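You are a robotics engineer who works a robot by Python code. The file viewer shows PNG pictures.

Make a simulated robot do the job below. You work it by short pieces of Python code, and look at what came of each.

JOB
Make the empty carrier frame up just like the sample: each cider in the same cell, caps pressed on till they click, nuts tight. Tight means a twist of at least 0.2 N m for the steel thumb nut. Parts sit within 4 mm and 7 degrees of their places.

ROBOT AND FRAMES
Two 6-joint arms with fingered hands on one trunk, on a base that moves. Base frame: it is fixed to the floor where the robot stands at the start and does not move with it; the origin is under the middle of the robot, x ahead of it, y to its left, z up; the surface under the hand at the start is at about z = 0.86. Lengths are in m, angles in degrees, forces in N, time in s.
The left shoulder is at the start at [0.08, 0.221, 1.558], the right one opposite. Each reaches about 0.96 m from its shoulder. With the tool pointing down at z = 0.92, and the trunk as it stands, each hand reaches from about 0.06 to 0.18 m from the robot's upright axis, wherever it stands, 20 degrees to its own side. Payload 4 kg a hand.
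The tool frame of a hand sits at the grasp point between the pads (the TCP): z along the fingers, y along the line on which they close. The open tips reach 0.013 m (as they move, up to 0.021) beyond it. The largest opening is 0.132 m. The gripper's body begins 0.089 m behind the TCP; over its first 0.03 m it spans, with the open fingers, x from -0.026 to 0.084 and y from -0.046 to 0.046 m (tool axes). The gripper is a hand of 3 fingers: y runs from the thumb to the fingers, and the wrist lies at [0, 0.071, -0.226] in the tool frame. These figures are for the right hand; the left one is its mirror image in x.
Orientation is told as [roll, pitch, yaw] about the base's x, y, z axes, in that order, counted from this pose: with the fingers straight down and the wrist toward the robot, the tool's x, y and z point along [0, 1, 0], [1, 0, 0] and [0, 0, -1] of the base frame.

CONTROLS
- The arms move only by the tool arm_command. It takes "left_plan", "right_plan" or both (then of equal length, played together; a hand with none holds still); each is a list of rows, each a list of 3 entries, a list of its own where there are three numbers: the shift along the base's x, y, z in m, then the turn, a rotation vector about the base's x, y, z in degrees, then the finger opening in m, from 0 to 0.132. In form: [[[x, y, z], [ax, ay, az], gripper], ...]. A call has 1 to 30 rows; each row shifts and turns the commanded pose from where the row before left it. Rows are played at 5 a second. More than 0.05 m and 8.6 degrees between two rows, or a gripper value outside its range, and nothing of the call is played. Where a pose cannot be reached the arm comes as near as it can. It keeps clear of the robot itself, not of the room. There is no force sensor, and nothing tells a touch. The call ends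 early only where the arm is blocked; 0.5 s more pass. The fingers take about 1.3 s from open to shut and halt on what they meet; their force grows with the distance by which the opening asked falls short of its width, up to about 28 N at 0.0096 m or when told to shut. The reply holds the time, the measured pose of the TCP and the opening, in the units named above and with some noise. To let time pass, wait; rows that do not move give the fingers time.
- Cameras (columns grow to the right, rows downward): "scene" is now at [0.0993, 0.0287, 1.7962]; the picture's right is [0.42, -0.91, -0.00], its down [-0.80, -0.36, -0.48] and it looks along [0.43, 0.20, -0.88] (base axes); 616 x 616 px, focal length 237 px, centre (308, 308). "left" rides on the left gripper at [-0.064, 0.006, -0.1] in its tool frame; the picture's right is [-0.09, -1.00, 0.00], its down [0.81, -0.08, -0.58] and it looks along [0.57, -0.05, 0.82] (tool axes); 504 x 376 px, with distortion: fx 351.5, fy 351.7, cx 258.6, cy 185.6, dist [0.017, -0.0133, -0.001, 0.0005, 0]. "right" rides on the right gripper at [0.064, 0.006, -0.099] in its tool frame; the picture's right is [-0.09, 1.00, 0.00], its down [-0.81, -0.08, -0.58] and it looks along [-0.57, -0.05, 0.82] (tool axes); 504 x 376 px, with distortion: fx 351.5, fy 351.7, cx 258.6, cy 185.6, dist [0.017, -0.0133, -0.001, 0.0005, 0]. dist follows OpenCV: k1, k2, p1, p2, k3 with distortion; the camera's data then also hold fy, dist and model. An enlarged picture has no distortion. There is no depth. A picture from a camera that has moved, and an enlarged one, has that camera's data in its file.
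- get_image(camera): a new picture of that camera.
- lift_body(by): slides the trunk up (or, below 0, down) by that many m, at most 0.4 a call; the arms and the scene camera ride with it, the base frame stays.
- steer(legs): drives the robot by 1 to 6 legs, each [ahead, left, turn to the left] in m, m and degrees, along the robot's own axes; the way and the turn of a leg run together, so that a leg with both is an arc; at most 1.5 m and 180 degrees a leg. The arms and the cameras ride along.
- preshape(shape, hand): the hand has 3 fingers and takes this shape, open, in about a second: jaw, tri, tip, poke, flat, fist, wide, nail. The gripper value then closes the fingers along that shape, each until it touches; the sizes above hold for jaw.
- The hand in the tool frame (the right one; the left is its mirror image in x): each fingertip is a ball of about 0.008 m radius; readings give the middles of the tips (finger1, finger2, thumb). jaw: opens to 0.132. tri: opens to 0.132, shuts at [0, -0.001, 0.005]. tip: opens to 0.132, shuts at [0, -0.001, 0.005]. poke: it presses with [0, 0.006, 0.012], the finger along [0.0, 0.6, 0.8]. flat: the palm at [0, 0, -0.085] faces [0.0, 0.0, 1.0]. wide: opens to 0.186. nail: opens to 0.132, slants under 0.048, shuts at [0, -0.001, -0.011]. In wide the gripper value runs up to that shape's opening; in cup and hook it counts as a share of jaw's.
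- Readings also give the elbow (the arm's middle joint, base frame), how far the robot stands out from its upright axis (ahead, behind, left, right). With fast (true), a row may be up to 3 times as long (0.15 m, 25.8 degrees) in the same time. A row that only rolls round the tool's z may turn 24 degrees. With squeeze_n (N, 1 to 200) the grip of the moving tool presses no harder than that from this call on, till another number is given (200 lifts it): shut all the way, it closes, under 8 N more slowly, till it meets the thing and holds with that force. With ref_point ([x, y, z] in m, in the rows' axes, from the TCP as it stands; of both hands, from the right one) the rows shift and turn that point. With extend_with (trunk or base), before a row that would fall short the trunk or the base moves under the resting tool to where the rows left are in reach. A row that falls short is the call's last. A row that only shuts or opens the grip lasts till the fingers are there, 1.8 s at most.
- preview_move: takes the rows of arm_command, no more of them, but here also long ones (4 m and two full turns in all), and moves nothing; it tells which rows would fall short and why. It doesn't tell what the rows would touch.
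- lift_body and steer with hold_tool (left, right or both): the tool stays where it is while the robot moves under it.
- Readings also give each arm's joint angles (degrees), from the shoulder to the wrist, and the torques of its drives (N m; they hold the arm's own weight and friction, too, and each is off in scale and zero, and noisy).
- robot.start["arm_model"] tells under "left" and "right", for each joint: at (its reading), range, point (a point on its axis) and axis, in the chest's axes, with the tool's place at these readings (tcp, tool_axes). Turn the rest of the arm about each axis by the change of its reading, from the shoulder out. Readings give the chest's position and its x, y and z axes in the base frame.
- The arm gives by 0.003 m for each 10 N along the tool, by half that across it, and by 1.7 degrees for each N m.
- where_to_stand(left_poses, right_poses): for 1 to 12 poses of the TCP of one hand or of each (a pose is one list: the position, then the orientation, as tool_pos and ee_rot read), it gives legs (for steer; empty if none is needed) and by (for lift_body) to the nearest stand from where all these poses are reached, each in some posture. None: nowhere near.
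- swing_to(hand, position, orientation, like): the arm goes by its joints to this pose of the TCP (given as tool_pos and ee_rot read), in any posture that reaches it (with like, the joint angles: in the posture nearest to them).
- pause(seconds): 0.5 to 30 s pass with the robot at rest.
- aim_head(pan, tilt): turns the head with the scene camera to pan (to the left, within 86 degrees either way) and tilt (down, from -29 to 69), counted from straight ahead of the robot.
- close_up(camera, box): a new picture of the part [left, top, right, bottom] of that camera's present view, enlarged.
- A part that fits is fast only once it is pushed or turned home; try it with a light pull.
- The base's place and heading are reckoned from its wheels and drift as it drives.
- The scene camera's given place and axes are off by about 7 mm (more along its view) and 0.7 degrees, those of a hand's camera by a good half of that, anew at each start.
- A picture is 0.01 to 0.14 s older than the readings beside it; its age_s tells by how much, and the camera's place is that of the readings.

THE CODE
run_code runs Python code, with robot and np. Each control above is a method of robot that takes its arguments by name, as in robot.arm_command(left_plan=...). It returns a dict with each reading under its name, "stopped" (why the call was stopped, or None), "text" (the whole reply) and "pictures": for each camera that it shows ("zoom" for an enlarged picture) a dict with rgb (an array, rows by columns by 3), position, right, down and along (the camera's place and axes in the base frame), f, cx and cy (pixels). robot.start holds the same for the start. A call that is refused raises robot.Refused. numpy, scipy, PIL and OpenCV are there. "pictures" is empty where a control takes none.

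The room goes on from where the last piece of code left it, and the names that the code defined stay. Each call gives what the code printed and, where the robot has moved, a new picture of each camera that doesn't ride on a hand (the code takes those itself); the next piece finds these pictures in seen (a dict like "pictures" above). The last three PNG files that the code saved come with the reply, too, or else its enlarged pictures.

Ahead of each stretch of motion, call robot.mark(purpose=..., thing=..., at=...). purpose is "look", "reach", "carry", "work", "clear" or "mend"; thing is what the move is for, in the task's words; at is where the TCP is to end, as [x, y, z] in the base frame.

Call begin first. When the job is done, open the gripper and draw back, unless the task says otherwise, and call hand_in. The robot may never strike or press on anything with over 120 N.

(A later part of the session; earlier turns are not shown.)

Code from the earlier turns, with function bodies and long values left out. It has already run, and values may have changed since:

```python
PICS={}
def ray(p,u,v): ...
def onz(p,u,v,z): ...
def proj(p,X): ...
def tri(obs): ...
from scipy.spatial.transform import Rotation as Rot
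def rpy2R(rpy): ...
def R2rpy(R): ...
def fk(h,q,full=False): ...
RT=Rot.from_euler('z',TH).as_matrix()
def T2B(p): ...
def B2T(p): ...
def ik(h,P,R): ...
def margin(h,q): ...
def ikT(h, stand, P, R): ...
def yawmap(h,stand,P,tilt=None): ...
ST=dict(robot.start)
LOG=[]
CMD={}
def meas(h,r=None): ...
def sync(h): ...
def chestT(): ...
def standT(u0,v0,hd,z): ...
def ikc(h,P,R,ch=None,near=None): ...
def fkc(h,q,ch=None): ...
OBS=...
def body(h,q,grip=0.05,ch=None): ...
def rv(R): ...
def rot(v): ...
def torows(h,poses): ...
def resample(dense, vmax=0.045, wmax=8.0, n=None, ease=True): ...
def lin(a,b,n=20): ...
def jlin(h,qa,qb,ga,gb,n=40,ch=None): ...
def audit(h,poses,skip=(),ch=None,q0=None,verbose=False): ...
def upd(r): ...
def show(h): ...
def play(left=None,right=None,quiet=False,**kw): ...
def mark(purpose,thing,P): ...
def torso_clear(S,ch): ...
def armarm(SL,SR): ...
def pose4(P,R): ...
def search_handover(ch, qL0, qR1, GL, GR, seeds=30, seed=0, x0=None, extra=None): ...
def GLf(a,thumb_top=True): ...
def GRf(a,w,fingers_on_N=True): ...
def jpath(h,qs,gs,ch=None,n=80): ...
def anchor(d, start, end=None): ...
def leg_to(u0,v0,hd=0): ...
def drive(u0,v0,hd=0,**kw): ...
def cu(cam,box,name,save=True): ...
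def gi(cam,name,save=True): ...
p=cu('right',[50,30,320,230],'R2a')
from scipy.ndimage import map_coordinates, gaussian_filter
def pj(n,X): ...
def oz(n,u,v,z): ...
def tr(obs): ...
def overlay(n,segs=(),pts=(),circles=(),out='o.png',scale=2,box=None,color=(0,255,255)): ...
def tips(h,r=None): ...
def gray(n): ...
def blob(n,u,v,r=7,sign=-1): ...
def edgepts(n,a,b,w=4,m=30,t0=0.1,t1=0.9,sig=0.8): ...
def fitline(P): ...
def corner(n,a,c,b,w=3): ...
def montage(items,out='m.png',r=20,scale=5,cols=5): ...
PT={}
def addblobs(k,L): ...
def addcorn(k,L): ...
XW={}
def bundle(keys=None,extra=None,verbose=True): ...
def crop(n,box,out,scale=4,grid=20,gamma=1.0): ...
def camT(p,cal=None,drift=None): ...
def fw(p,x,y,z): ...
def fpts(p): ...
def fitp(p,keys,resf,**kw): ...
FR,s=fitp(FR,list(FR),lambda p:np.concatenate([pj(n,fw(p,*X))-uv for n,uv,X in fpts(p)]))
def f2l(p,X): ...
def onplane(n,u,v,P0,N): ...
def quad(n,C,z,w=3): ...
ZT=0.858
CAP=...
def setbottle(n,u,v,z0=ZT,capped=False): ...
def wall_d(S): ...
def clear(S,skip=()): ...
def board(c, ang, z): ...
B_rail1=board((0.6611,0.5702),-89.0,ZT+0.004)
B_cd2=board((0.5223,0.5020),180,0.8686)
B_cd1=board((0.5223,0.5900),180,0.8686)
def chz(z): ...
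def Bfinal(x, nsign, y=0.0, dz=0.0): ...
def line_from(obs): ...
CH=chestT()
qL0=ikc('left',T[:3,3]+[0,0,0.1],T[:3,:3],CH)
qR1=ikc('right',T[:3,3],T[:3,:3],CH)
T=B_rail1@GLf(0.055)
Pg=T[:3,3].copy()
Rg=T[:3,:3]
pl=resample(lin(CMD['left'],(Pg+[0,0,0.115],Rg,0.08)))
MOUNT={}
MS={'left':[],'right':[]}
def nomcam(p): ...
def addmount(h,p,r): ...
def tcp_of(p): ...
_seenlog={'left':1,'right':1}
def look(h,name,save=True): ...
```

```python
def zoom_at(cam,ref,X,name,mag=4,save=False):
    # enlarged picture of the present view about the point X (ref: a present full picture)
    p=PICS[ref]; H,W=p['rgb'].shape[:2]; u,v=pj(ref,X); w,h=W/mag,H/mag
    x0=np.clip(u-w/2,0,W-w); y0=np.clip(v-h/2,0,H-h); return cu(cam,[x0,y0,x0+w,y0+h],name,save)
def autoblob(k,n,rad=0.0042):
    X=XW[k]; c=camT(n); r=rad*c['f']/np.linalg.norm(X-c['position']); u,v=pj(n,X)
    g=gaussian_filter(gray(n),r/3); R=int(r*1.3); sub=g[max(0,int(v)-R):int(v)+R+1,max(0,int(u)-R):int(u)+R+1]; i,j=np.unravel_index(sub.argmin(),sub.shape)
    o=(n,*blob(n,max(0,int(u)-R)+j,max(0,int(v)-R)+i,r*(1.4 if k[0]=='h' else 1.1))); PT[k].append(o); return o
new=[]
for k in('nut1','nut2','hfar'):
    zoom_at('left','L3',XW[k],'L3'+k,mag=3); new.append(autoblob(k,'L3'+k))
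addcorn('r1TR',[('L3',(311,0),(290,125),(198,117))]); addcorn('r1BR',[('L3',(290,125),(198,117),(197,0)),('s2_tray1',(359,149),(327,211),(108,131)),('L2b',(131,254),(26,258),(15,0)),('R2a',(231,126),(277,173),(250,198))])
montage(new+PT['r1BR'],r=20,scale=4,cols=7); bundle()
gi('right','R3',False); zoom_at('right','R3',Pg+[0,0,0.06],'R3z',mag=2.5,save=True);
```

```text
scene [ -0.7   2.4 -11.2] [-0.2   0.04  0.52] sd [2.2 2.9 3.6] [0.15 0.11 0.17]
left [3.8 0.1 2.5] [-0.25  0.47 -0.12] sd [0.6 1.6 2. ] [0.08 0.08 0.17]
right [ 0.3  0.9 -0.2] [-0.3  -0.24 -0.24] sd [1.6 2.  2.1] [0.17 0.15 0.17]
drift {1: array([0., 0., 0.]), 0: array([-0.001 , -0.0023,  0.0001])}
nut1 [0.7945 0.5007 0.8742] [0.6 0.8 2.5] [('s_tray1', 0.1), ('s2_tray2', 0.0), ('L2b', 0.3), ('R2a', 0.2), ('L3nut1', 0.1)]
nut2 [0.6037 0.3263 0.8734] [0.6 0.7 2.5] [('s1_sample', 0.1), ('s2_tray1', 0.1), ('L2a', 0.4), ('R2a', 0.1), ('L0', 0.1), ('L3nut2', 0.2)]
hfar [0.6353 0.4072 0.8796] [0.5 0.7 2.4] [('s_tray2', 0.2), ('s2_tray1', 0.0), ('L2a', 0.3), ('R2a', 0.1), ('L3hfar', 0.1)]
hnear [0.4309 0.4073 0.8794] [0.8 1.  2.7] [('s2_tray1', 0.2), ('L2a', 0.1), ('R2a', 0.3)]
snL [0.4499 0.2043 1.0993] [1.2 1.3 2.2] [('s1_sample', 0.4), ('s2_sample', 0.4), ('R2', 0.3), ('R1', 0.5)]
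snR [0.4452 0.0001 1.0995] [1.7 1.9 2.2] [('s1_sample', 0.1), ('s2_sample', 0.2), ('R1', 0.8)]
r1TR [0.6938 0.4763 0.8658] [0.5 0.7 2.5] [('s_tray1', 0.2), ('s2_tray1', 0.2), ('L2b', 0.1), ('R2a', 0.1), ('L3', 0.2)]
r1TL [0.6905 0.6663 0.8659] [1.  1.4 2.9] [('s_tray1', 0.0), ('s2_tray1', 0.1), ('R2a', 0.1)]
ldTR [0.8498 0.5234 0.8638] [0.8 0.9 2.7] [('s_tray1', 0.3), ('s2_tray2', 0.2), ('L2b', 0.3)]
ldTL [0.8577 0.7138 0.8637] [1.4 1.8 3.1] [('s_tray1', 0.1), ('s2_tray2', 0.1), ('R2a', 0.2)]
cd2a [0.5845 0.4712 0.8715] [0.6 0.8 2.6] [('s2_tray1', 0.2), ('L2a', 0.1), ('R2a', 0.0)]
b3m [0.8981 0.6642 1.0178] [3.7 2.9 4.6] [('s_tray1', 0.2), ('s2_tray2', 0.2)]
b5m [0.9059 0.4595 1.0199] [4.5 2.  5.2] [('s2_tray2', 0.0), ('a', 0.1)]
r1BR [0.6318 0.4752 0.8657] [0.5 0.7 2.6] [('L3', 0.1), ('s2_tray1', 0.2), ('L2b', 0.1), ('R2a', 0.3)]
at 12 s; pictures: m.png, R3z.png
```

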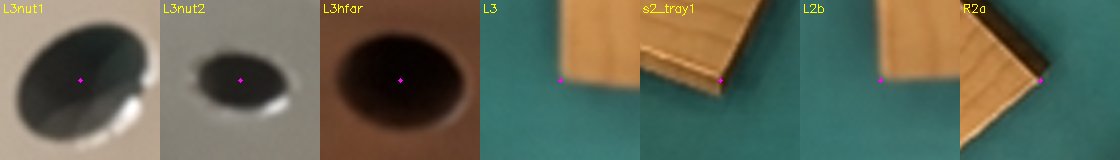

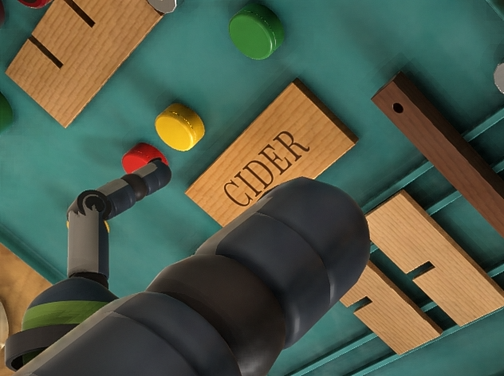

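```python
B_rail1=board((0.6613,0.5706),-89.0,ZT+0.004); T=B_rail1@GLf(0.055); Pg=T[:3,3].copy(); Pg[2]=ZT+0.013; Rg=T[:3,:3]
pl=resample(lin(CMD['left'],(Pg+[-0.0005,0,0.008],Rg,0.075)),vmax=0.03)
r=play(left=pl); look('left','L4')
gi('right','R4',False); zoom_at('right','R4',Pg+[0.01,0,0.0],'R4z',mag=4,save=True)
gi('scene','S4',False); zoom_at('scene','S4',Pg,'S4z',mag=8,save=True);
```

```text
left P [0.6624 0.5151 0.8787] rpy [  -0.    -0.3 -179.1] err mm [ 0.6 -0.5 -0.3] rot [-0.   0.3 -0.1] grip 0.0748 q [12.8, 12.2, 0.0, 68.3, 11.2, -41.8, 162.6] tq [0.44, 10.45, 0.43, 6.16, 0.16, 0.41, 0.0]
L4 tcp [0.6629 0.5151 0.8781] err mm [ 1.2 -0.5 -0.9] rot [-0.08  0.29 -0.01]
at 13 s; pictures: scene, L4.png, R4z.png, S4z.png
```

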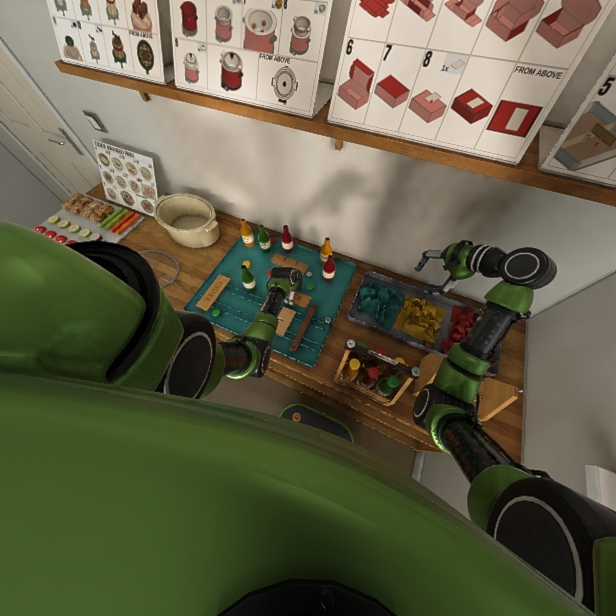

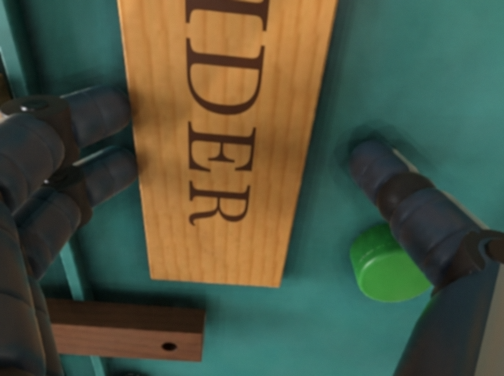

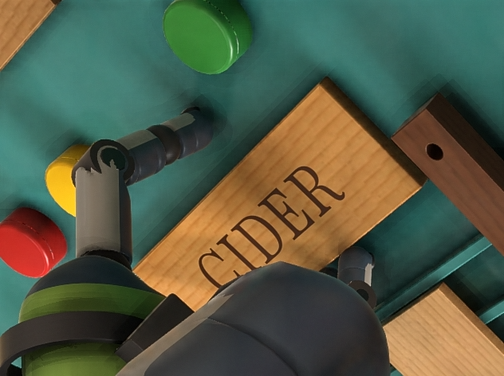

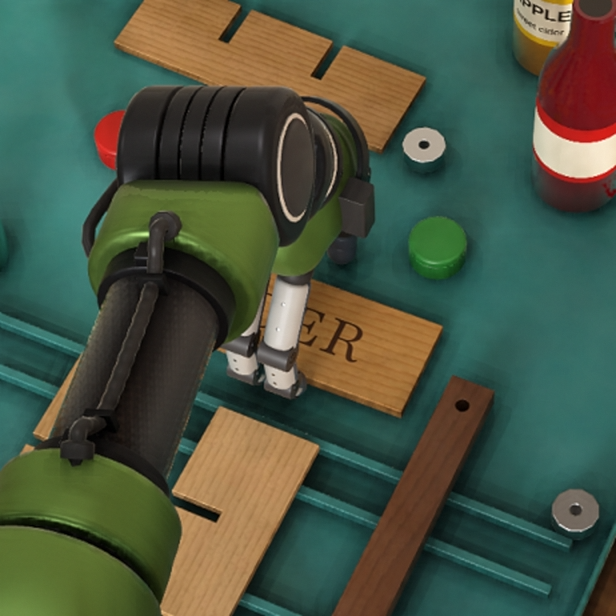

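```python
def tipsP(n):
    p=PICS[n]; h=p['cam']; P,R=tcp_of(p); return [P+R@np.array(t) for t in p['ST'][h+'_fingertips']]
def boxsegs(B,l,w,t,top_only=False):
    C=[[(B@np.array([sx*l/2,sy*w/2,sz*t/2,1]))[:3] for sx,sy in((-1,-1),(1,-1),(1,1),(-1,1),(-1,-1))] for sz in(1,-1)]
    f=lambda a,b:[a+(b-a)*s for s in np.linspace(0,1,12)]
    S=[f(c[i],c[i+1]) for c in (C[:1] if top_only else C) for i in range(4)]
    if not top_only: S+=[f(C[0][i],C[1][i]) for i in range(4)]
    return S
tp=tipsP('L4'); print(tp,ST['left_fingertips'])
sg=boxsegs(B_rail1,0.19,0.062,0.008,True)
overlay('L4',segs=sg,circles=[(t,0.008) for t in tp],out='o1.png'); overlay('R4z',segs=sg,circles=[(t,0.008) for t in tp],out='o2.png'); overlay('S4z',segs=sg,circles=[(t,0.008) for t in tp],out='o3.png',box=(180,200,460,440),scale=3);
```

```text
[array([0.6166, 0.5257, 0.8725]), array([0.6162, 0.5024, 0.8733]), array([0.7099, 0.5157, 0.8747])] [[-0.0114, 0.0461, 0.0058], [0.0119, 0.0469, 0.005], [0.0002, -0.047, 0.0031]]
at 13 s; pictures: o1.png, o2.png, o3.png
```

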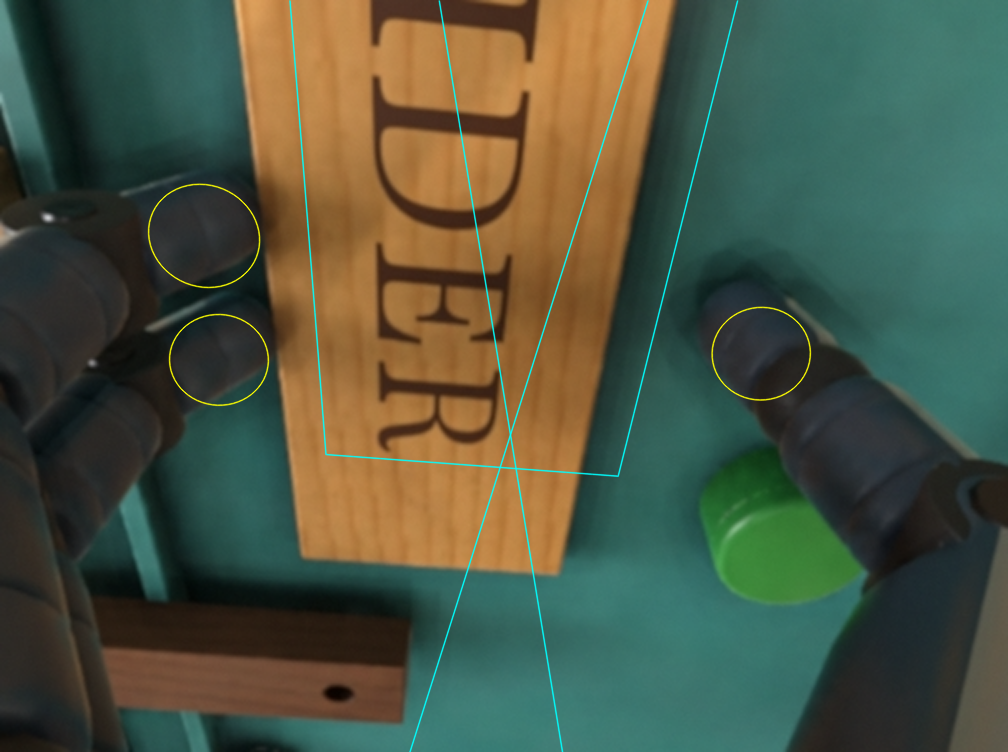

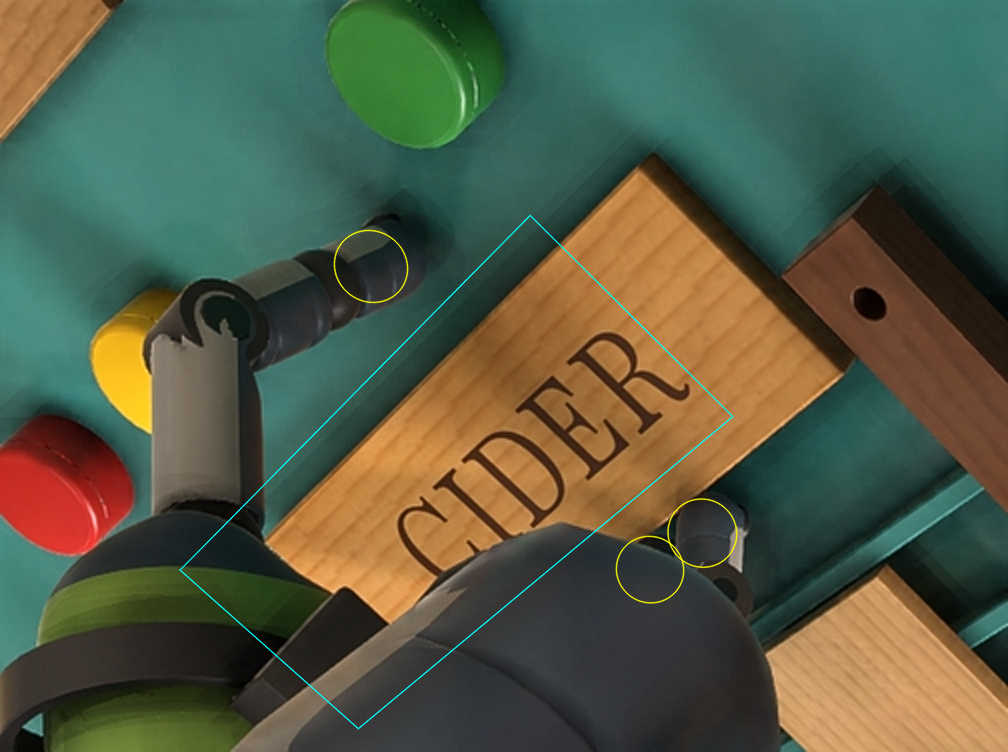

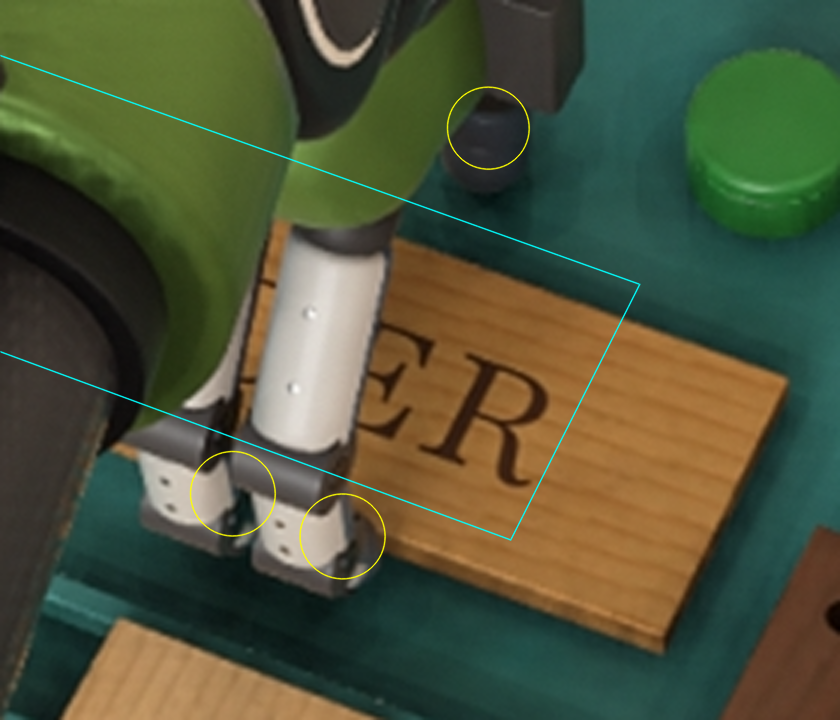

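```python
print(LOG[-1]['text'])
TRc=tr([('L4',*corner('L4',(336,0),(280,287),(151,278))),('R4z',*corner('R4z',(140,265),(327,77),(421,185))),('S4z',*corner('S4z',(315,281),(443,326),(401,411)))])
BRc=tr([('L4',*corner('L4',(280,287),(151,278),(118,0))),('R4z',*corner('R4z',(327,77),(421,185),(365,235))),('S4z',*corner('S4z',(443,326),(401,411),(310,383)))])
print(TRc,BRc)
print('far edge',oz('L4',336,0,0.8657),'near edge',oz('L4',118,0,0.8657))
pts=[XW[k] for k in('nut1','nut2','hfar','cd2a','ldTR','ldTL')]+[np.array([*CAP[k],0.872]) for k in('g1','y1','r1')]
overlay('S4z',pts=pts,segs=boxsegs(B_cd2,0.124,0.062,0.006,True)+boxsegs(B_cd1,0.124,0.062,0.006,True),out='o1.png',scale=1.5)
overlay('R4z',pts=pts,out='o2.png',scale=1.5)
print([ (np.round(p[0],4).tolist(),round(p[2],4)) for p in pl])
```

```text
clock: 13.3
left_tool_pos: [0.5464, 0.6368, 0.8787]
left_ee_rot: [0.0, -0.3, -167.6]
left_grip_width: 0.0748
left_shape: jaw
left_fingertips: [[-0.0114, 0.0461, 0.0058], [0.0119, 0.0469, 0.005], [0.0002, -0.047, 0.0031]]
left_joint angles: [12.8, 12.2, 0.0, 68.3, 11.2, -41.8, 162.6]
left_joint torques: [0.44, 10.45, 0.43, 6.16, 0.16, 0.41, 0.0]
left_elbow: [0.1715, 0.4849, 1.1992]
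right_tool_pos: [0.6356, 0.2107, 1.2522]
right_ee_rot: [-8.2, 20.4, -117.6]
right_grip_width: 0.0434
right_shape: jaw
right_fingertips: [[0.0119, 0.0308, 0.0052], [-0.0118, 0.0311, 0.0049], [0.0002, -0.0305, 0.0055]]
right_joint angles: [3.3, 21.8, 0.0, 113.0, 50.3, -92.6, 150.1]
right_joint torques: [-2.76, 9.78, -0.27, 7.12, 0.41, 0.49, -0.09]
right_elbow: [0.328, 0.0288, 1.2248]
left joints allow a turn about the tool's z of: [110.0, 0.0]
trunk travel left (down, up): [-0.811, 0.029]
robot x, y, heading: [0.0334, 0.2038, 11.5]
stands out: [0.665, 0.29, 0.411, 0.301]
chest position: [0.0365, 0.2058, 1.5579]
chest axes: [[0.9804, 0.1971, -0.0027], [-0.1971, 0.9804, -0.0003], [0.0026, 0.0008, 1.0]]
head pan, tilt: [24.5, 61.2]
(array([0.6867, 0.4396, 0.863 ]), [0.0008, 0.0021, 0.0022]) (array([0.6244, 0.4411, 0.8666]), [0.0008, 0.0013, 0.0013])
far edge [0.6835 0.5662 0.8657] near edge [0.623  0.559  0.8657]
[([0.662, 0.5153, 0.9726], 0.0794), ([0.6619, 0.5154, 0.9459], 0.0781), ([0.6619, 0.5155, 0.9191], 0.0769), ([0.6618, 0.5156, 0.8924], 0.0756), ([0.6618, 0.5156, 0.879], 0.075)]
at 13 s; pictures: o1.png, o2.png
```

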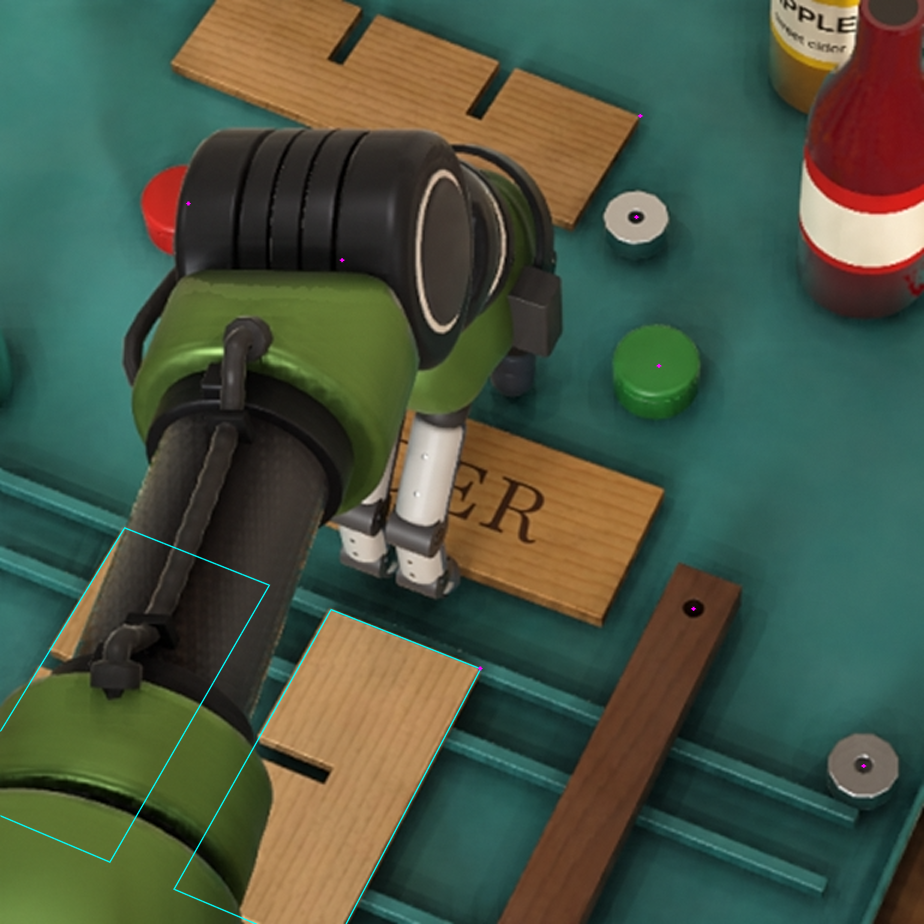

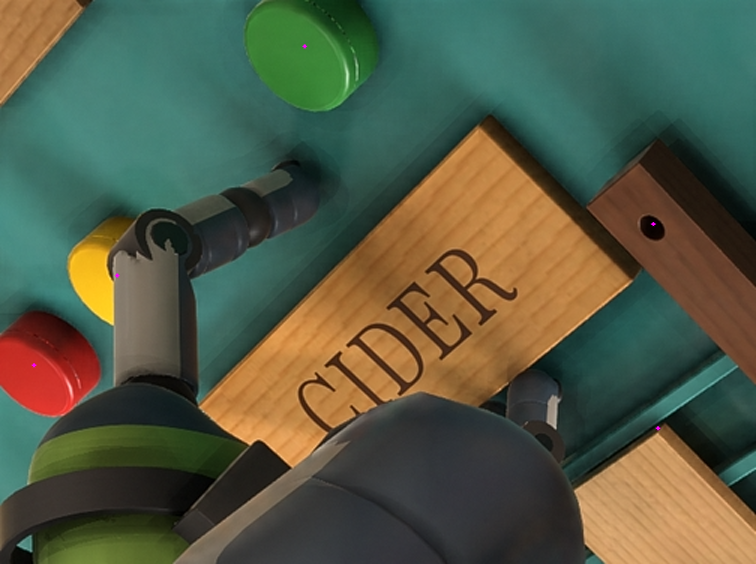

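```python
look('left','L4b'); zoom_at('right','R4',Pg+[0.01,0,0.0],'R4y',mag=4)
print(np.abs(gray('L4')-gray('L4b')).mean(),np.abs(gray('R4z')-gray('R4y')).mean())
print('hfar in L4',pj('L4',XW['hfar']),blob('L4',169,346,11),'age',PICS['L4']['age_s'])
for n,cs in(('L4',[((336,0),(280,287),(151,278)),((280,287),(151,278),(118,0))]),('R4z',[((140,265),(327,77),(421,185)),((327,77),(421,185),(365,235))]),('S4z',[((315,281),(443,326),(401,411)),((443,326),(401,411),(310,383))])):
    print(n,[oz(n,*corner(n,*c),0.8657) for c in cs])
overlay('R3z',segs=boxsegs(B_rail1,0.19,0.062,0.008,True),circles=[(t,0.008) for t in tipsP('L3')],out='o1.png',scale=1.5)
cu('left',[300,110,440,215],'L4thumb'); cu('left',[60,70,200,200],'L4fing');
```

```text
L4b tcp [0.6629 0.5151 0.8781] err mm [ 1.2 -0.5 -0.9] rot [-0.08  0.29 -0.01]
3.3278305471124625 0.8423495018574806
hfar in L4 [168.6395 347.0717] (np.float64(168.64387943966832), np.float64(346.1646371108289)) age 0.048
L4 [array([0.6863, 0.4418, 0.8657]), array([0.6248, 0.4409, 0.8657])]
R4z [array([0.6861, 0.4344, 0.8657]), array([0.6238, 0.4438, 0.8657])]
S4z [array([0.6862, 0.4411, 0.8657]), array([0.6244, 0.4401, 0.8657])]
at 13 s; pictures: o1.png, L4thumb.png, L4fing.png
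```

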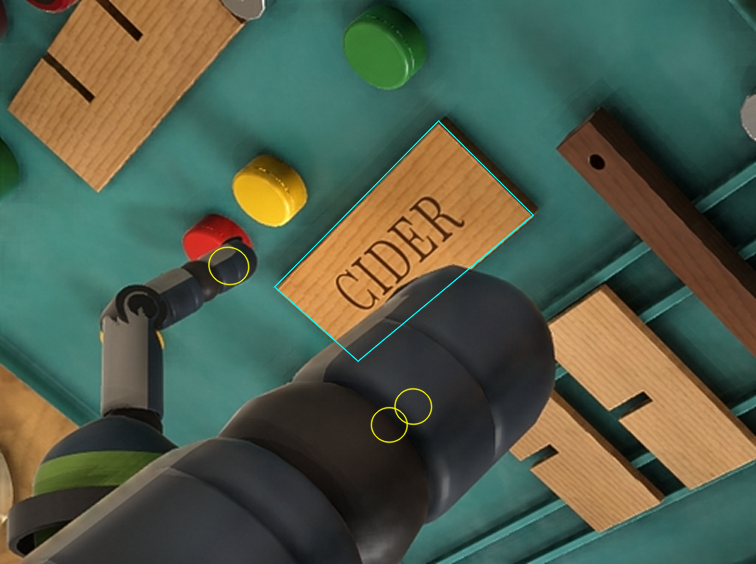

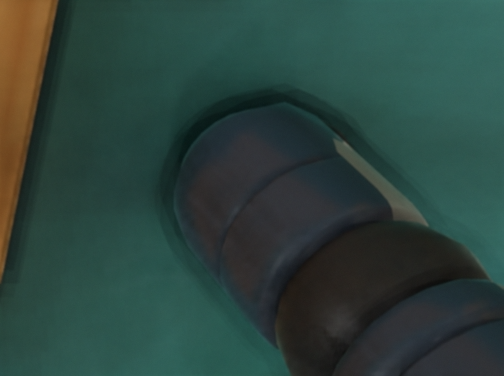

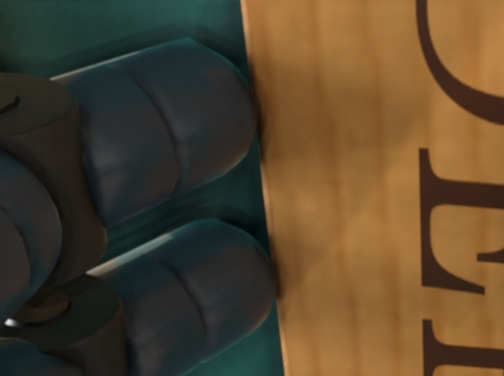

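```python
print('thumb apex',tr([('L4thumb',280,101),('R4z',196,108)]))
B_rail1=board((0.6538,0.5359),-89.05,ZT+0.004); aL=0.047
T=B_rail1@GLf(aL); Pg=T[:3,3].copy(); Pg[2]=0.876; Rg=T[:3,:3]; print(Pg,ikc('left',Pg,Rg),ikc('left',Pg+[0,0,0.04],Rg))
P0=CMD['left'][0]; off=np.array([-0.001,0.0005,0.0009])
pl=[(np.array([Pg[0],P0[1]-0.004,0.880])+off,Rg,0.075),(np.array([Pg[0],(P0[1]+Pg[1])/2-0.004,0.880])+off,Rg,0.075),(Pg+[0,0,0.003]+off,Rg,0.075),(Pg+off,Rg,0.075)]
audit('left',pl,skip=('table',))
mark('mend','rear side rail',Pg)
r=play(left=pl); look('left','L5'); print(ST['left_fingertips'])
overlay('L5',segs=boxsegs(B_rail1,0.19,0.062,0.008,True)[1:2],circles=[(t,0.008) for t in tipsP('L5')],out='L5.png',scale=1.5);
```

```text
thumb apex (array([0.714 , 0.5204, 0.8544]), [0.0005, 0.0005])
[0.6546 0.4889 0.876 ] [  9.6746  10.7704   0.      69.456    8.538  -40.4992 166.9006] [  9.6754   9.2855   0.      78.2216   7.49   -47.7094 168.357 ]
left 4 rows; joint margin (np.float64(5.1), 2) max dq 2.5 clear ((0.018, 'g1', 26), 2) q end [ 10.  11.   0.  70.   9. -41. 167.]
left P [0.6534 0.4889 0.8779] rpy [  -0.1   -0.2 -179.1] err mm [-0.2 -0.6  1. ] rot [ 0.1  0.2 -0.1] grip 0.0748 q [9.7, 9.9, 0.0, 71.2, 8.1, -41.8, 167.3] tq [-0.34, 9.68, 0.5, 5.89, 0.08, 0.23, 0.15]
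L5 tcp [0.6533 0.4891 0.8781] err mm [-0.3 -0.4  1.2] rot [ 0.07  0.2  -0.01]
[[-0.0114, 0.0461, 0.0058], [0.0119, 0.0469, 0.005], [0.0002, -0.047, 0.0031]]
at 14 s; pictures: scene, L5.png
```

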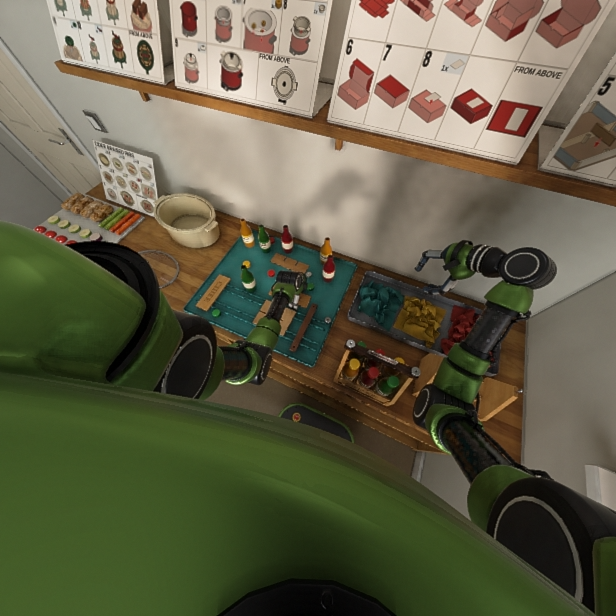

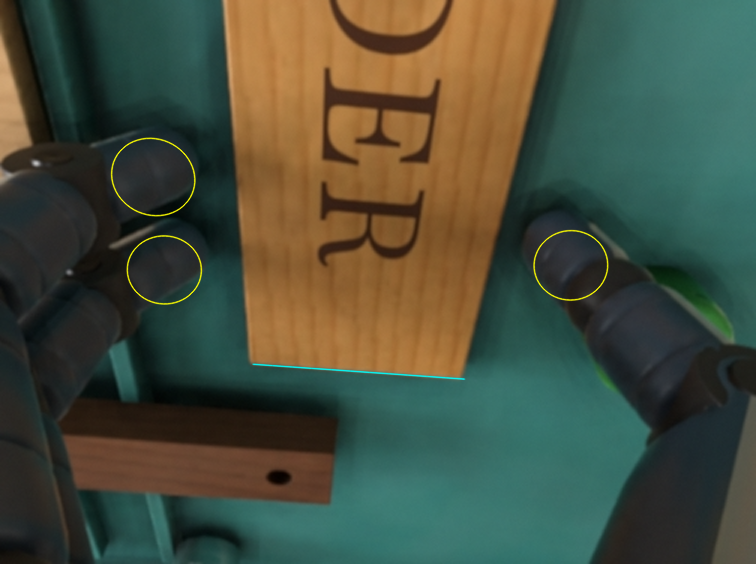

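```python
P,R=tcp_of('R4'); 
zoom_at('scene','S4',P+R@np.array([0,0,-0.015]),'Srh',mag=14)
def toolgrid(P,R,x,ys,zs): 
    return [[P+R@np.array([x,y,z]) for y in ys] for z in zs]+[[P+R@np.array([x,y,z]) for z in zs] for y in ys]
sg=toolgrid(P,R,0,[-0.04,-0.03,-0.02],[0,0.01,0.02])+toolgrid(P,R,0.012,[0.02,0.03,0.04],[0,0.01,0.02])
overlay('Srh',segs=sg,circles=[(P+R@np.array(t),0.008) for t in ST['right_fingertips']],out='o1.png',scale=1.5)
c=camT('Srh'); print('view dir in tool',R.T@((P-c['position'])/np.linalg.norm(P-c['position'])))
Pl,Rl=tcp_of('L5'); gi('scene','S5',False); zoom_at('scene','S5',Pl,'S5z',mag=14); zoom_at('right','R4',Pl+[0.01,0,-0.01],'R5z',mag=5)
sg=toolgrid(Pl,Rl,0,[-0.055,-0.045,-0.035],[0,0.01,0.02])+toolgrid(Pl,Rl,0.012,[0.035,0.045,0.055],[0,0.01,0.02])
overlay('R5z',segs=sg,out='o2.png',scale=2); overlay('S5z',segs=sg,out='o3.png',scale=1.5);
```

```text
view dir in tool [ 0.7327 -0.0027  0.6805]
at 14 s; pictures: o1.png, o2.png, o3.png
```

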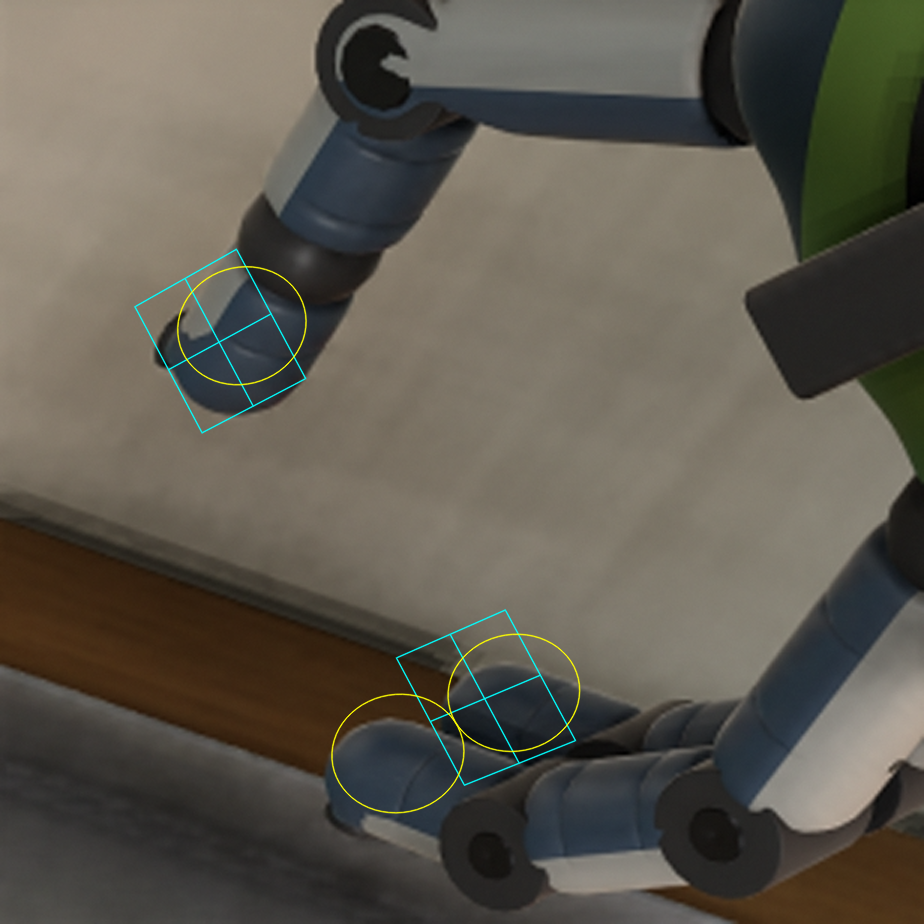

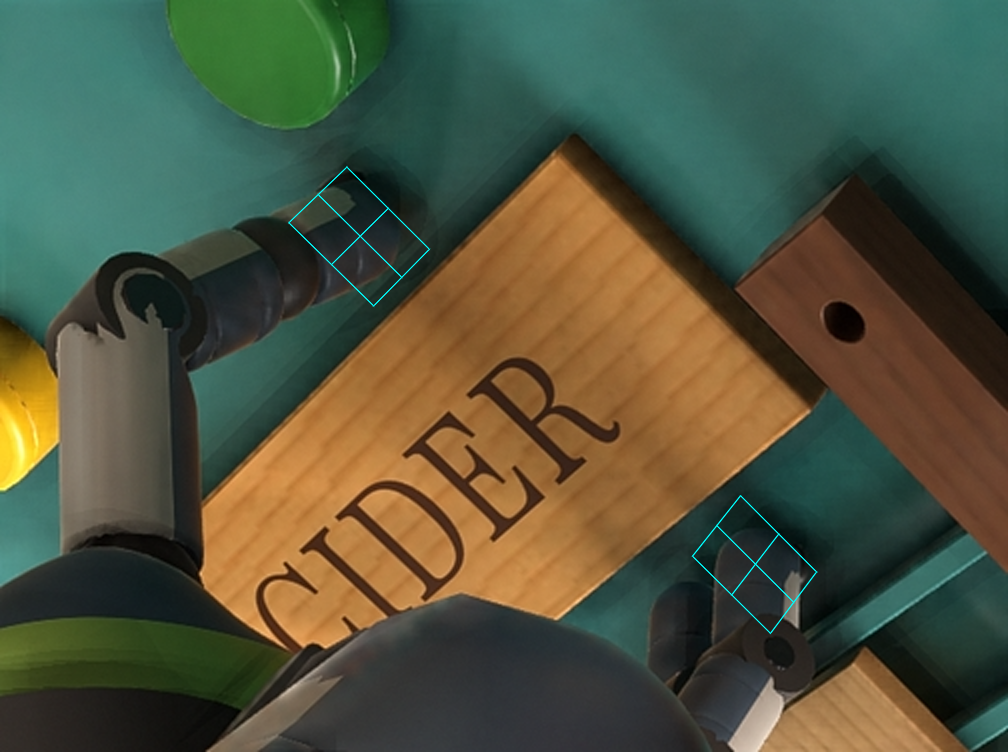

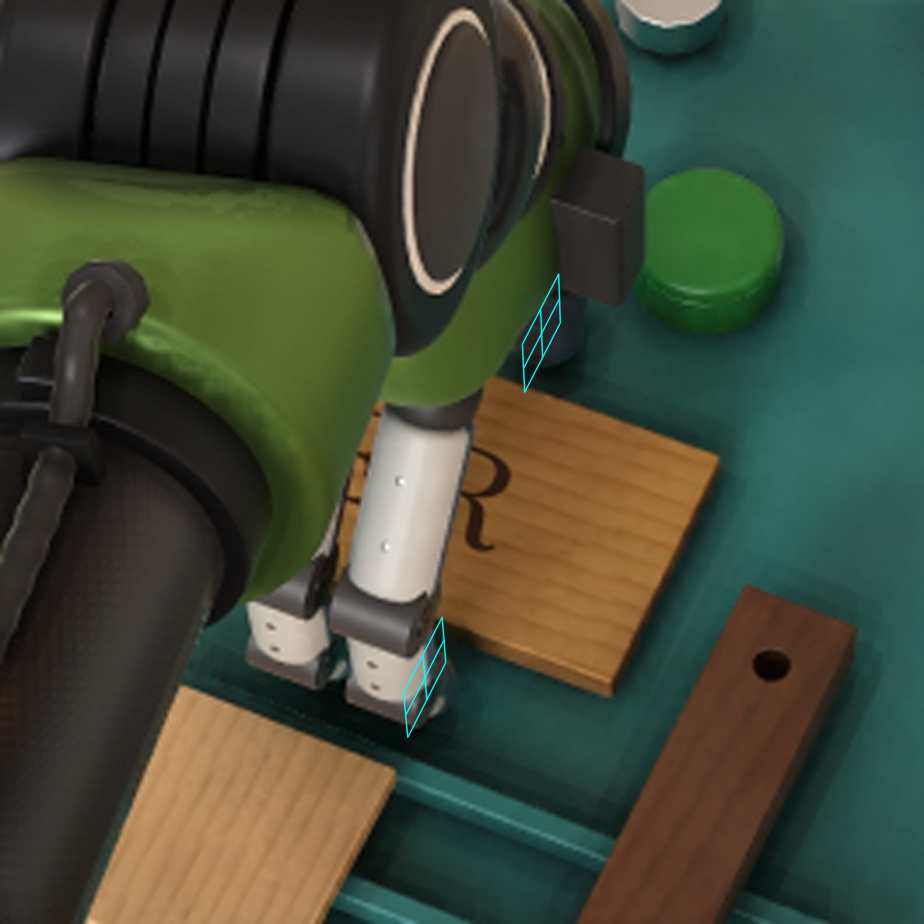

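```python
mark('reach','rear side rail',Pg-[0,0,0.003])
P0=CMD['left'][0]
r=play(left=[(P0+[0.001,0,-0.003],Rg,0.075)]); look('left','L6',False); print(ST['left_fingertips'])
```

```text
left P [0.6554 0.4884 0.8777] rpy [   0.    -0.4 -179. ] err mm [ 0.9 -1.   3.8] rot [-0.   0.4  0. ] grip 0.0769 q [9.7, 10.5, 0.0, 70.3, 8.3, -41.7, 167.1] tq [1.29, 7.8, 0.07, 4.63, -0.32, 0.37, -0.17]
L6 tcp [0.6559 0.4891 0.8773] err mm [ 1.3 -0.3  3.4] rot [ 0.05  0.3  -0.02]
[[-0.0121, 0.0473, 0.0052], [0.0122, 0.0469, 0.0047], [-0.0007, -0.0453, 0.0043]]
at 15 s; pictures: scene
```

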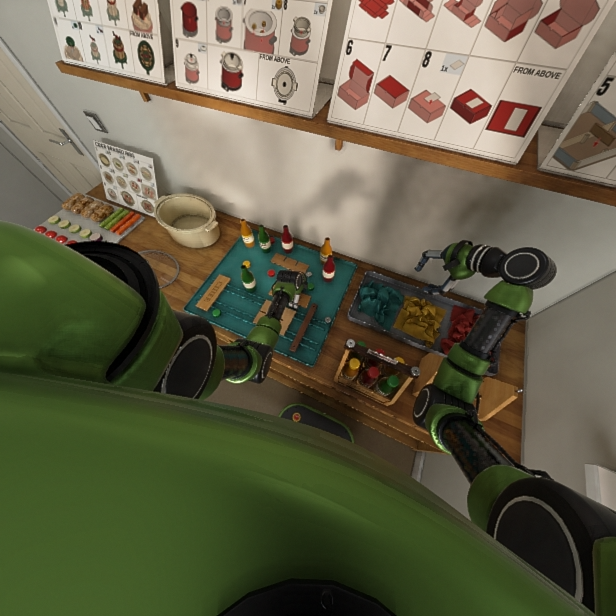

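```python
P0=CMD['left'][0]+[-0.001,0,0.001]
r=play(left=[(P0,Rg,0.0)],squeeze_n=15); print(ST['left_fingertips'])
mark('carry','rear side rail',P0+[0,0,0.03])
r=play(left=[(P0+[0,0,z],Rg,0.0) for z in(0.008,0.018,0.030)]); print(ST['left_fingertips'])
look('left','L7'); zoom_at('right','R4',Pg+[0.0,0.03,0.02],'R7z',mag=3,save=True);
```

```text
left P [0.6553 0.4887 0.8776] rpy [  -0.1   -0.1 -178.9] err mm [ 1.7 -0.7  2.7] rot [0.1 0.1 0.1] grip 0.065 q [9.7, 10.2, 0.0, 70.7, 8.3, -41.5, 167.1] tq [0.15, 6.87, 0.22, 4.12, -0.03, 0.0, 0.13]
[[-0.0116, 0.0409, 0.0051], [0.0121, 0.0408, 0.0048], [0.0, -0.0405, 0.0033]]
left P [0.6545 0.4889 0.9061] rpy [  -0.1   -0.2 -178.9] err mm [ 0.9 -0.5  1.2] rot [0.1 0.2 0.1] grip 0.0142 q [9.7, 8.9, 0.0, 77.2, 7.5, -46.8, 168.2] tq [0.1, 10.18, 0.44, 6.94, 0.07, 0.34, -0.01]
[[-0.0124, 0.0158, 0.0049], [0.0124, 0.0169, 0.0049], [0.0, -0.0137, 0.0037]]
L7 tcp [0.6535 0.4894 0.9049] err mm [-0.  0.  0.] rot [0.03 0.16 0.05]
at 18 s; pictures: scene, L7.png, R7z.png
```

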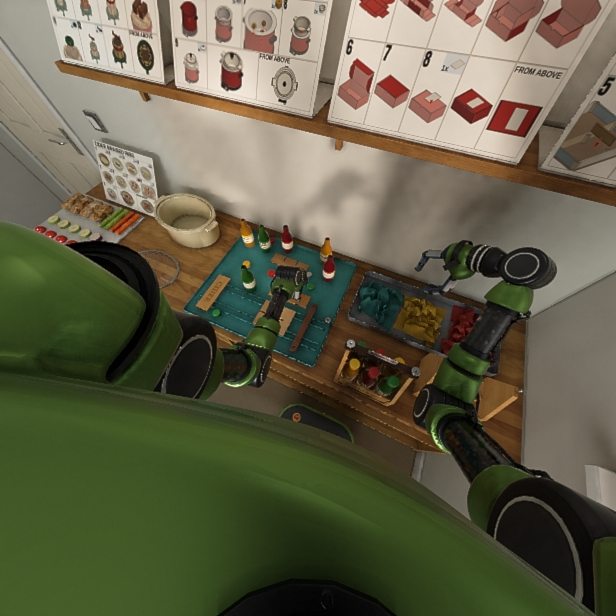

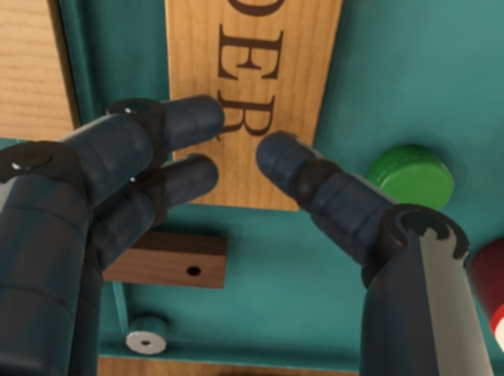

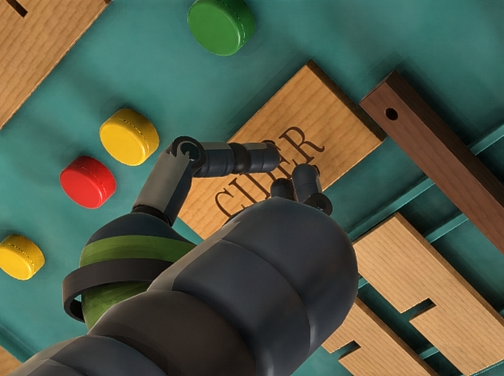

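```python
def ridge(n,a,b,z,w=3):
    E=edgepts(n,a,b,w); c,d=fitline(E); t=(E-c)@d; return oz(n,*(c+d*t.min()),z),oz(n,*(c+d*t.max()),z)
print('near',ridge('L7',(165,0),(169,95),0.8657),'\nfar',ridge('L7',(343,0),(314,140),0.8657),'\nend',ridge('L7',(195,204),(298,210),0.8657))
print('L5 near',ridge('L5',(149,0),(167,242),0.8657),'\nfar',ridge('L5',(371,0),(310,250),0.8657))
print(LOG[-2]['clock'],LOG[-3]['clock'],LOG[-1]['clock']); print(LOG[-2]['text'])
```

```text
near (array([0.6207, 0.5279, 0.8657]), array([0.6212, 0.5006, 0.8657])) 
far (array([0.682 , 0.5336, 0.8657]), array([0.6829, 0.4902, 0.8657])) 
end (array([0.6374, 0.4423, 0.8657]), array([0.6786, 0.443 , 0.8657]))
L5 near (array([0.6219, 0.5278, 0.8657]), array([0.6233, 0.454 , 0.8657])) 
far (array([0.6837, 0.5348, 0.8657]), array([0.6851, 0.4575, 0.8657]))
15.8 15.0 17.8
clock: 15.8
left_tool_pos: [0.5447, 0.6095, 0.8776]
left_ee_rot: [-0.1, -0.1, -167.4]
left_grip_width: 0.065
left_shape: jaw
left_fingertips: [[-0.0116, 0.0409, 0.0051], [0.0121, 0.0408, 0.0048], [0.0, -0.0405, 0.0033]]
left_joint angles: [9.7, 10.2, 0.0, 70.7, 8.3, -41.5, 167.1]
left_joint torques: [0.15, 6.87, 0.22, 4.12, -0.03, 0.0, 0.13]
left_elbow: [0.1634, 0.4752, 1.1981]
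right_tool_pos: [0.6342, 0.2098, 1.2529]
right_ee_rot: [-8.2, 20.5, -117.6]
right_grip_width: 0.0434
right_shape: jaw
right_fingertips: [[0.0119, 0.0308, 0.0052], [-0.0118, 0.0311, 0.0049], [0.0002, -0.0305, 0.0055]]
right_joint angles: [3.3, 21.8, 0.0, 112.9, 50.3, -92.6, 150.1]
right_joint torques: [-2.72, 9.92, -0.11, 7.34, 0.32, 0.47, -0.04]
right_elbow: [0.3282, 0.0287, 1.2272]
left joints allow a turn about the tool's z of: [120.0, 0.0]
trunk travel left (down, up): [-0.811, 0.029]
robot x, y, heading: [0.0334, 0.2039, 11.5]
stands out: [0.656, 0.29, 0.385, 0.301]
chest position: [0.0349, 0.2055, 1.5589]
chest axes: [[0.9804, 0.1971, -0.0018], [-0.1971, 0.9804, 0.0002], [0.0018, 0.0002, 1.0]]
head pan, tilt: [24.5, 61.2]
at 18 s; pictures: none, as the robot has not moved
```

```python
B_rail1=board((0.6514,0.5372),-89.0,ZT+0.004); aL=0.048
T=B_rail1@GLf(aL); Pg=T[:3,3].copy(); Pg[2]=0.878; Rg=T[:3,:3]; print(Pg)
mark('mend','rear side rail',Pg)
Pc=Pg+[-0.0005,0.0004,0]
r=play(left=[(Pc+[0,0,z],Rg,0.070) for z in(0.027,0.025,0.022,0.014,0.006,0.002,0.0)]); look('left','L8',False)
def grip(h,g,**kw):
    r=robot.arm_command(**{h+'_plan':[[[0,0,0],[0,0,0],float(g)]]},**kw); upd(r); CMD[h][2]=g; print('clock',r['clock'],'grip',r[h+'_grip_width'],r[h+'_fingertips']); return r
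grip('left',0.0,squeeze_n=20); look('left','L9'); show('left')
zoom_at('right','R4',Pg+[0.0,0.0,-0.005],'R9z',mag=5,save=True);
```

```text
[0.6522 0.4892 0.878 ]
left P [0.6523 0.4907 0.8786] rpy [  -0.1   -0.2 -178.9] err mm [0.6 1.1 0.6] rot [0.1 0.2 0.1] grip 0.0701 q [9.9, 9.7, 0.0, 71.5, 8.4, -41.9, 166.9] tq [-0.71, 9.42, -0.02, 6.14, 0.17, 0.31, -0.01]
L8 tcp [0.6525 0.49   0.88  ] err mm [0.7 0.4 2. ] rot [ 0.07  0.2  -0.04]
clock 20.7 grip 0.0594 [[-0.0119, 0.0371, 0.0045], [0.0119, 0.0371, 0.0052], [0.0004, -0.0406, 0.004]]
L9 tcp [0.6522 0.49   0.8801] err mm [0.5 0.3 2.1] rot [ 0.06  0.21 -0.03]
left P [0.6521 0.4905 0.8787] rpy [   0.    -0.2 -178.9] err mm [0.4 0.9 0.7] rot [-0.   0.2  0.1] grip 0.0594 q [9.9, 9.7, 0.0, 71.5, 8.4, -42.0, 166.9] tq [0.19, 9.6, 0.21, 5.65, -0.03, 0.23, 0.04]
at 21 s; pictures: scene, L9.png, R9z.png
```

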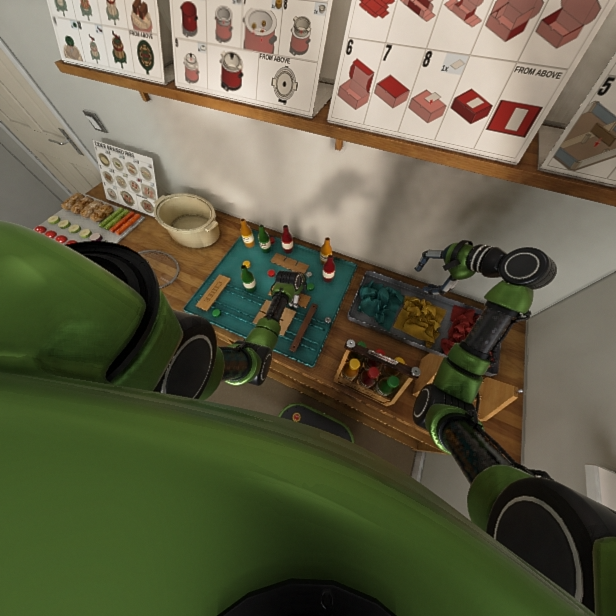

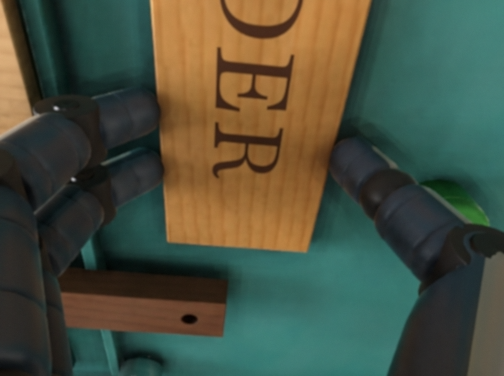

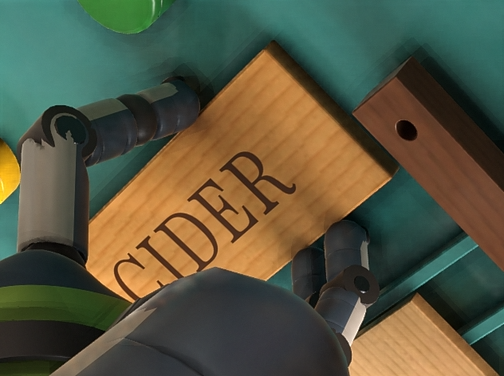

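```python
for n,uv in(('L5',(186,318)),('L7',(194,271)),('L9',(189,319))): print(n,pj(n,XW['hfar'])-np.array(blob(n,*uv,11)))
P0=CMD['left'][0]
mark('carry','rear side rail',P0+[0,0,0.03])
r=play(left=[(P0+[0,0,z],Rg,0.0) for z in(0.004,0.010,0.018,0.028)]); print(ST['left_fingertips'])
look('left','L10'); zoom_at('right','R4',Pg+[0.0,0.03,0.02],'R10z',mag=3,save=True);
```

```text
L5 [ 2.8406 -0.1445]
L7 [2.7875 2.1689]
L9 [ 2.7629 -3.675 ]
left P [0.6516 0.4898 0.9058] rpy [   0.    -0.2 -178.9] err mm [-0.1  0.2 -0.2] rot [-0.   0.2  0.1] grip 0.0452 q [9.9, 8.6, 0.0, 77.6, 7.7, -46.9, 168.0] tq [0.27, 10.63, 0.18, 7.29, -0.03, 0.27, -0.01]
[[-0.0116, 0.0294, 0.0055], [0.0114, 0.03, 0.0047], [-0.0004, -0.0286, 0.0025]]
L10 tcp [0.6514 0.4886 0.9053] err mm [-0.4 -1.  -0.7] rot [ 0.04  0.17 -0.04]
at 22 s; pictures: scene, L10.png, R10z.png
```

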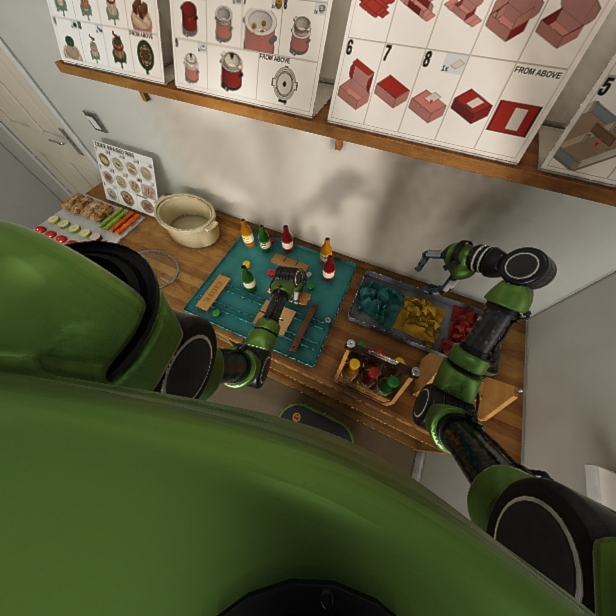

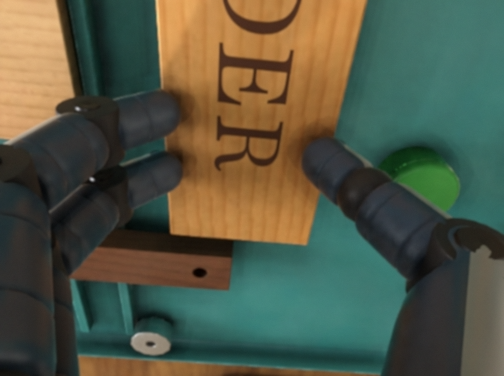

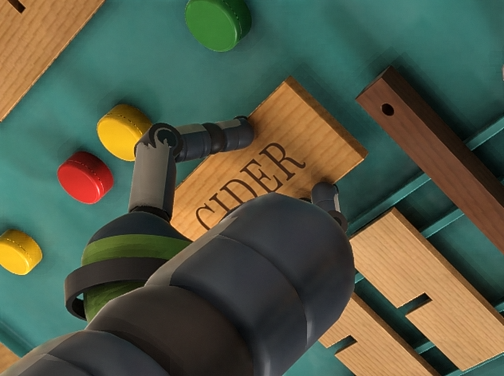

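```python
look('left','L11'); zoom_at('right','R4',Pg+[0.0,0.03,0.02],'R11z',mag=3,save=True); gi('scene','S11',False); zoom_at('scene','S11',Pg,'S11z',mag=10,save=True)
r=robot.get_image(camera='left'); print(r['text'])
```

```text
L11 tcp [0.6514 0.4886 0.9053] err mm [-0.4 -1.  -0.7] rot [ 0.04  0.17 -0.04]
taken
at 22 s; pictures: L11.png, R11z.png, S11z.png
```

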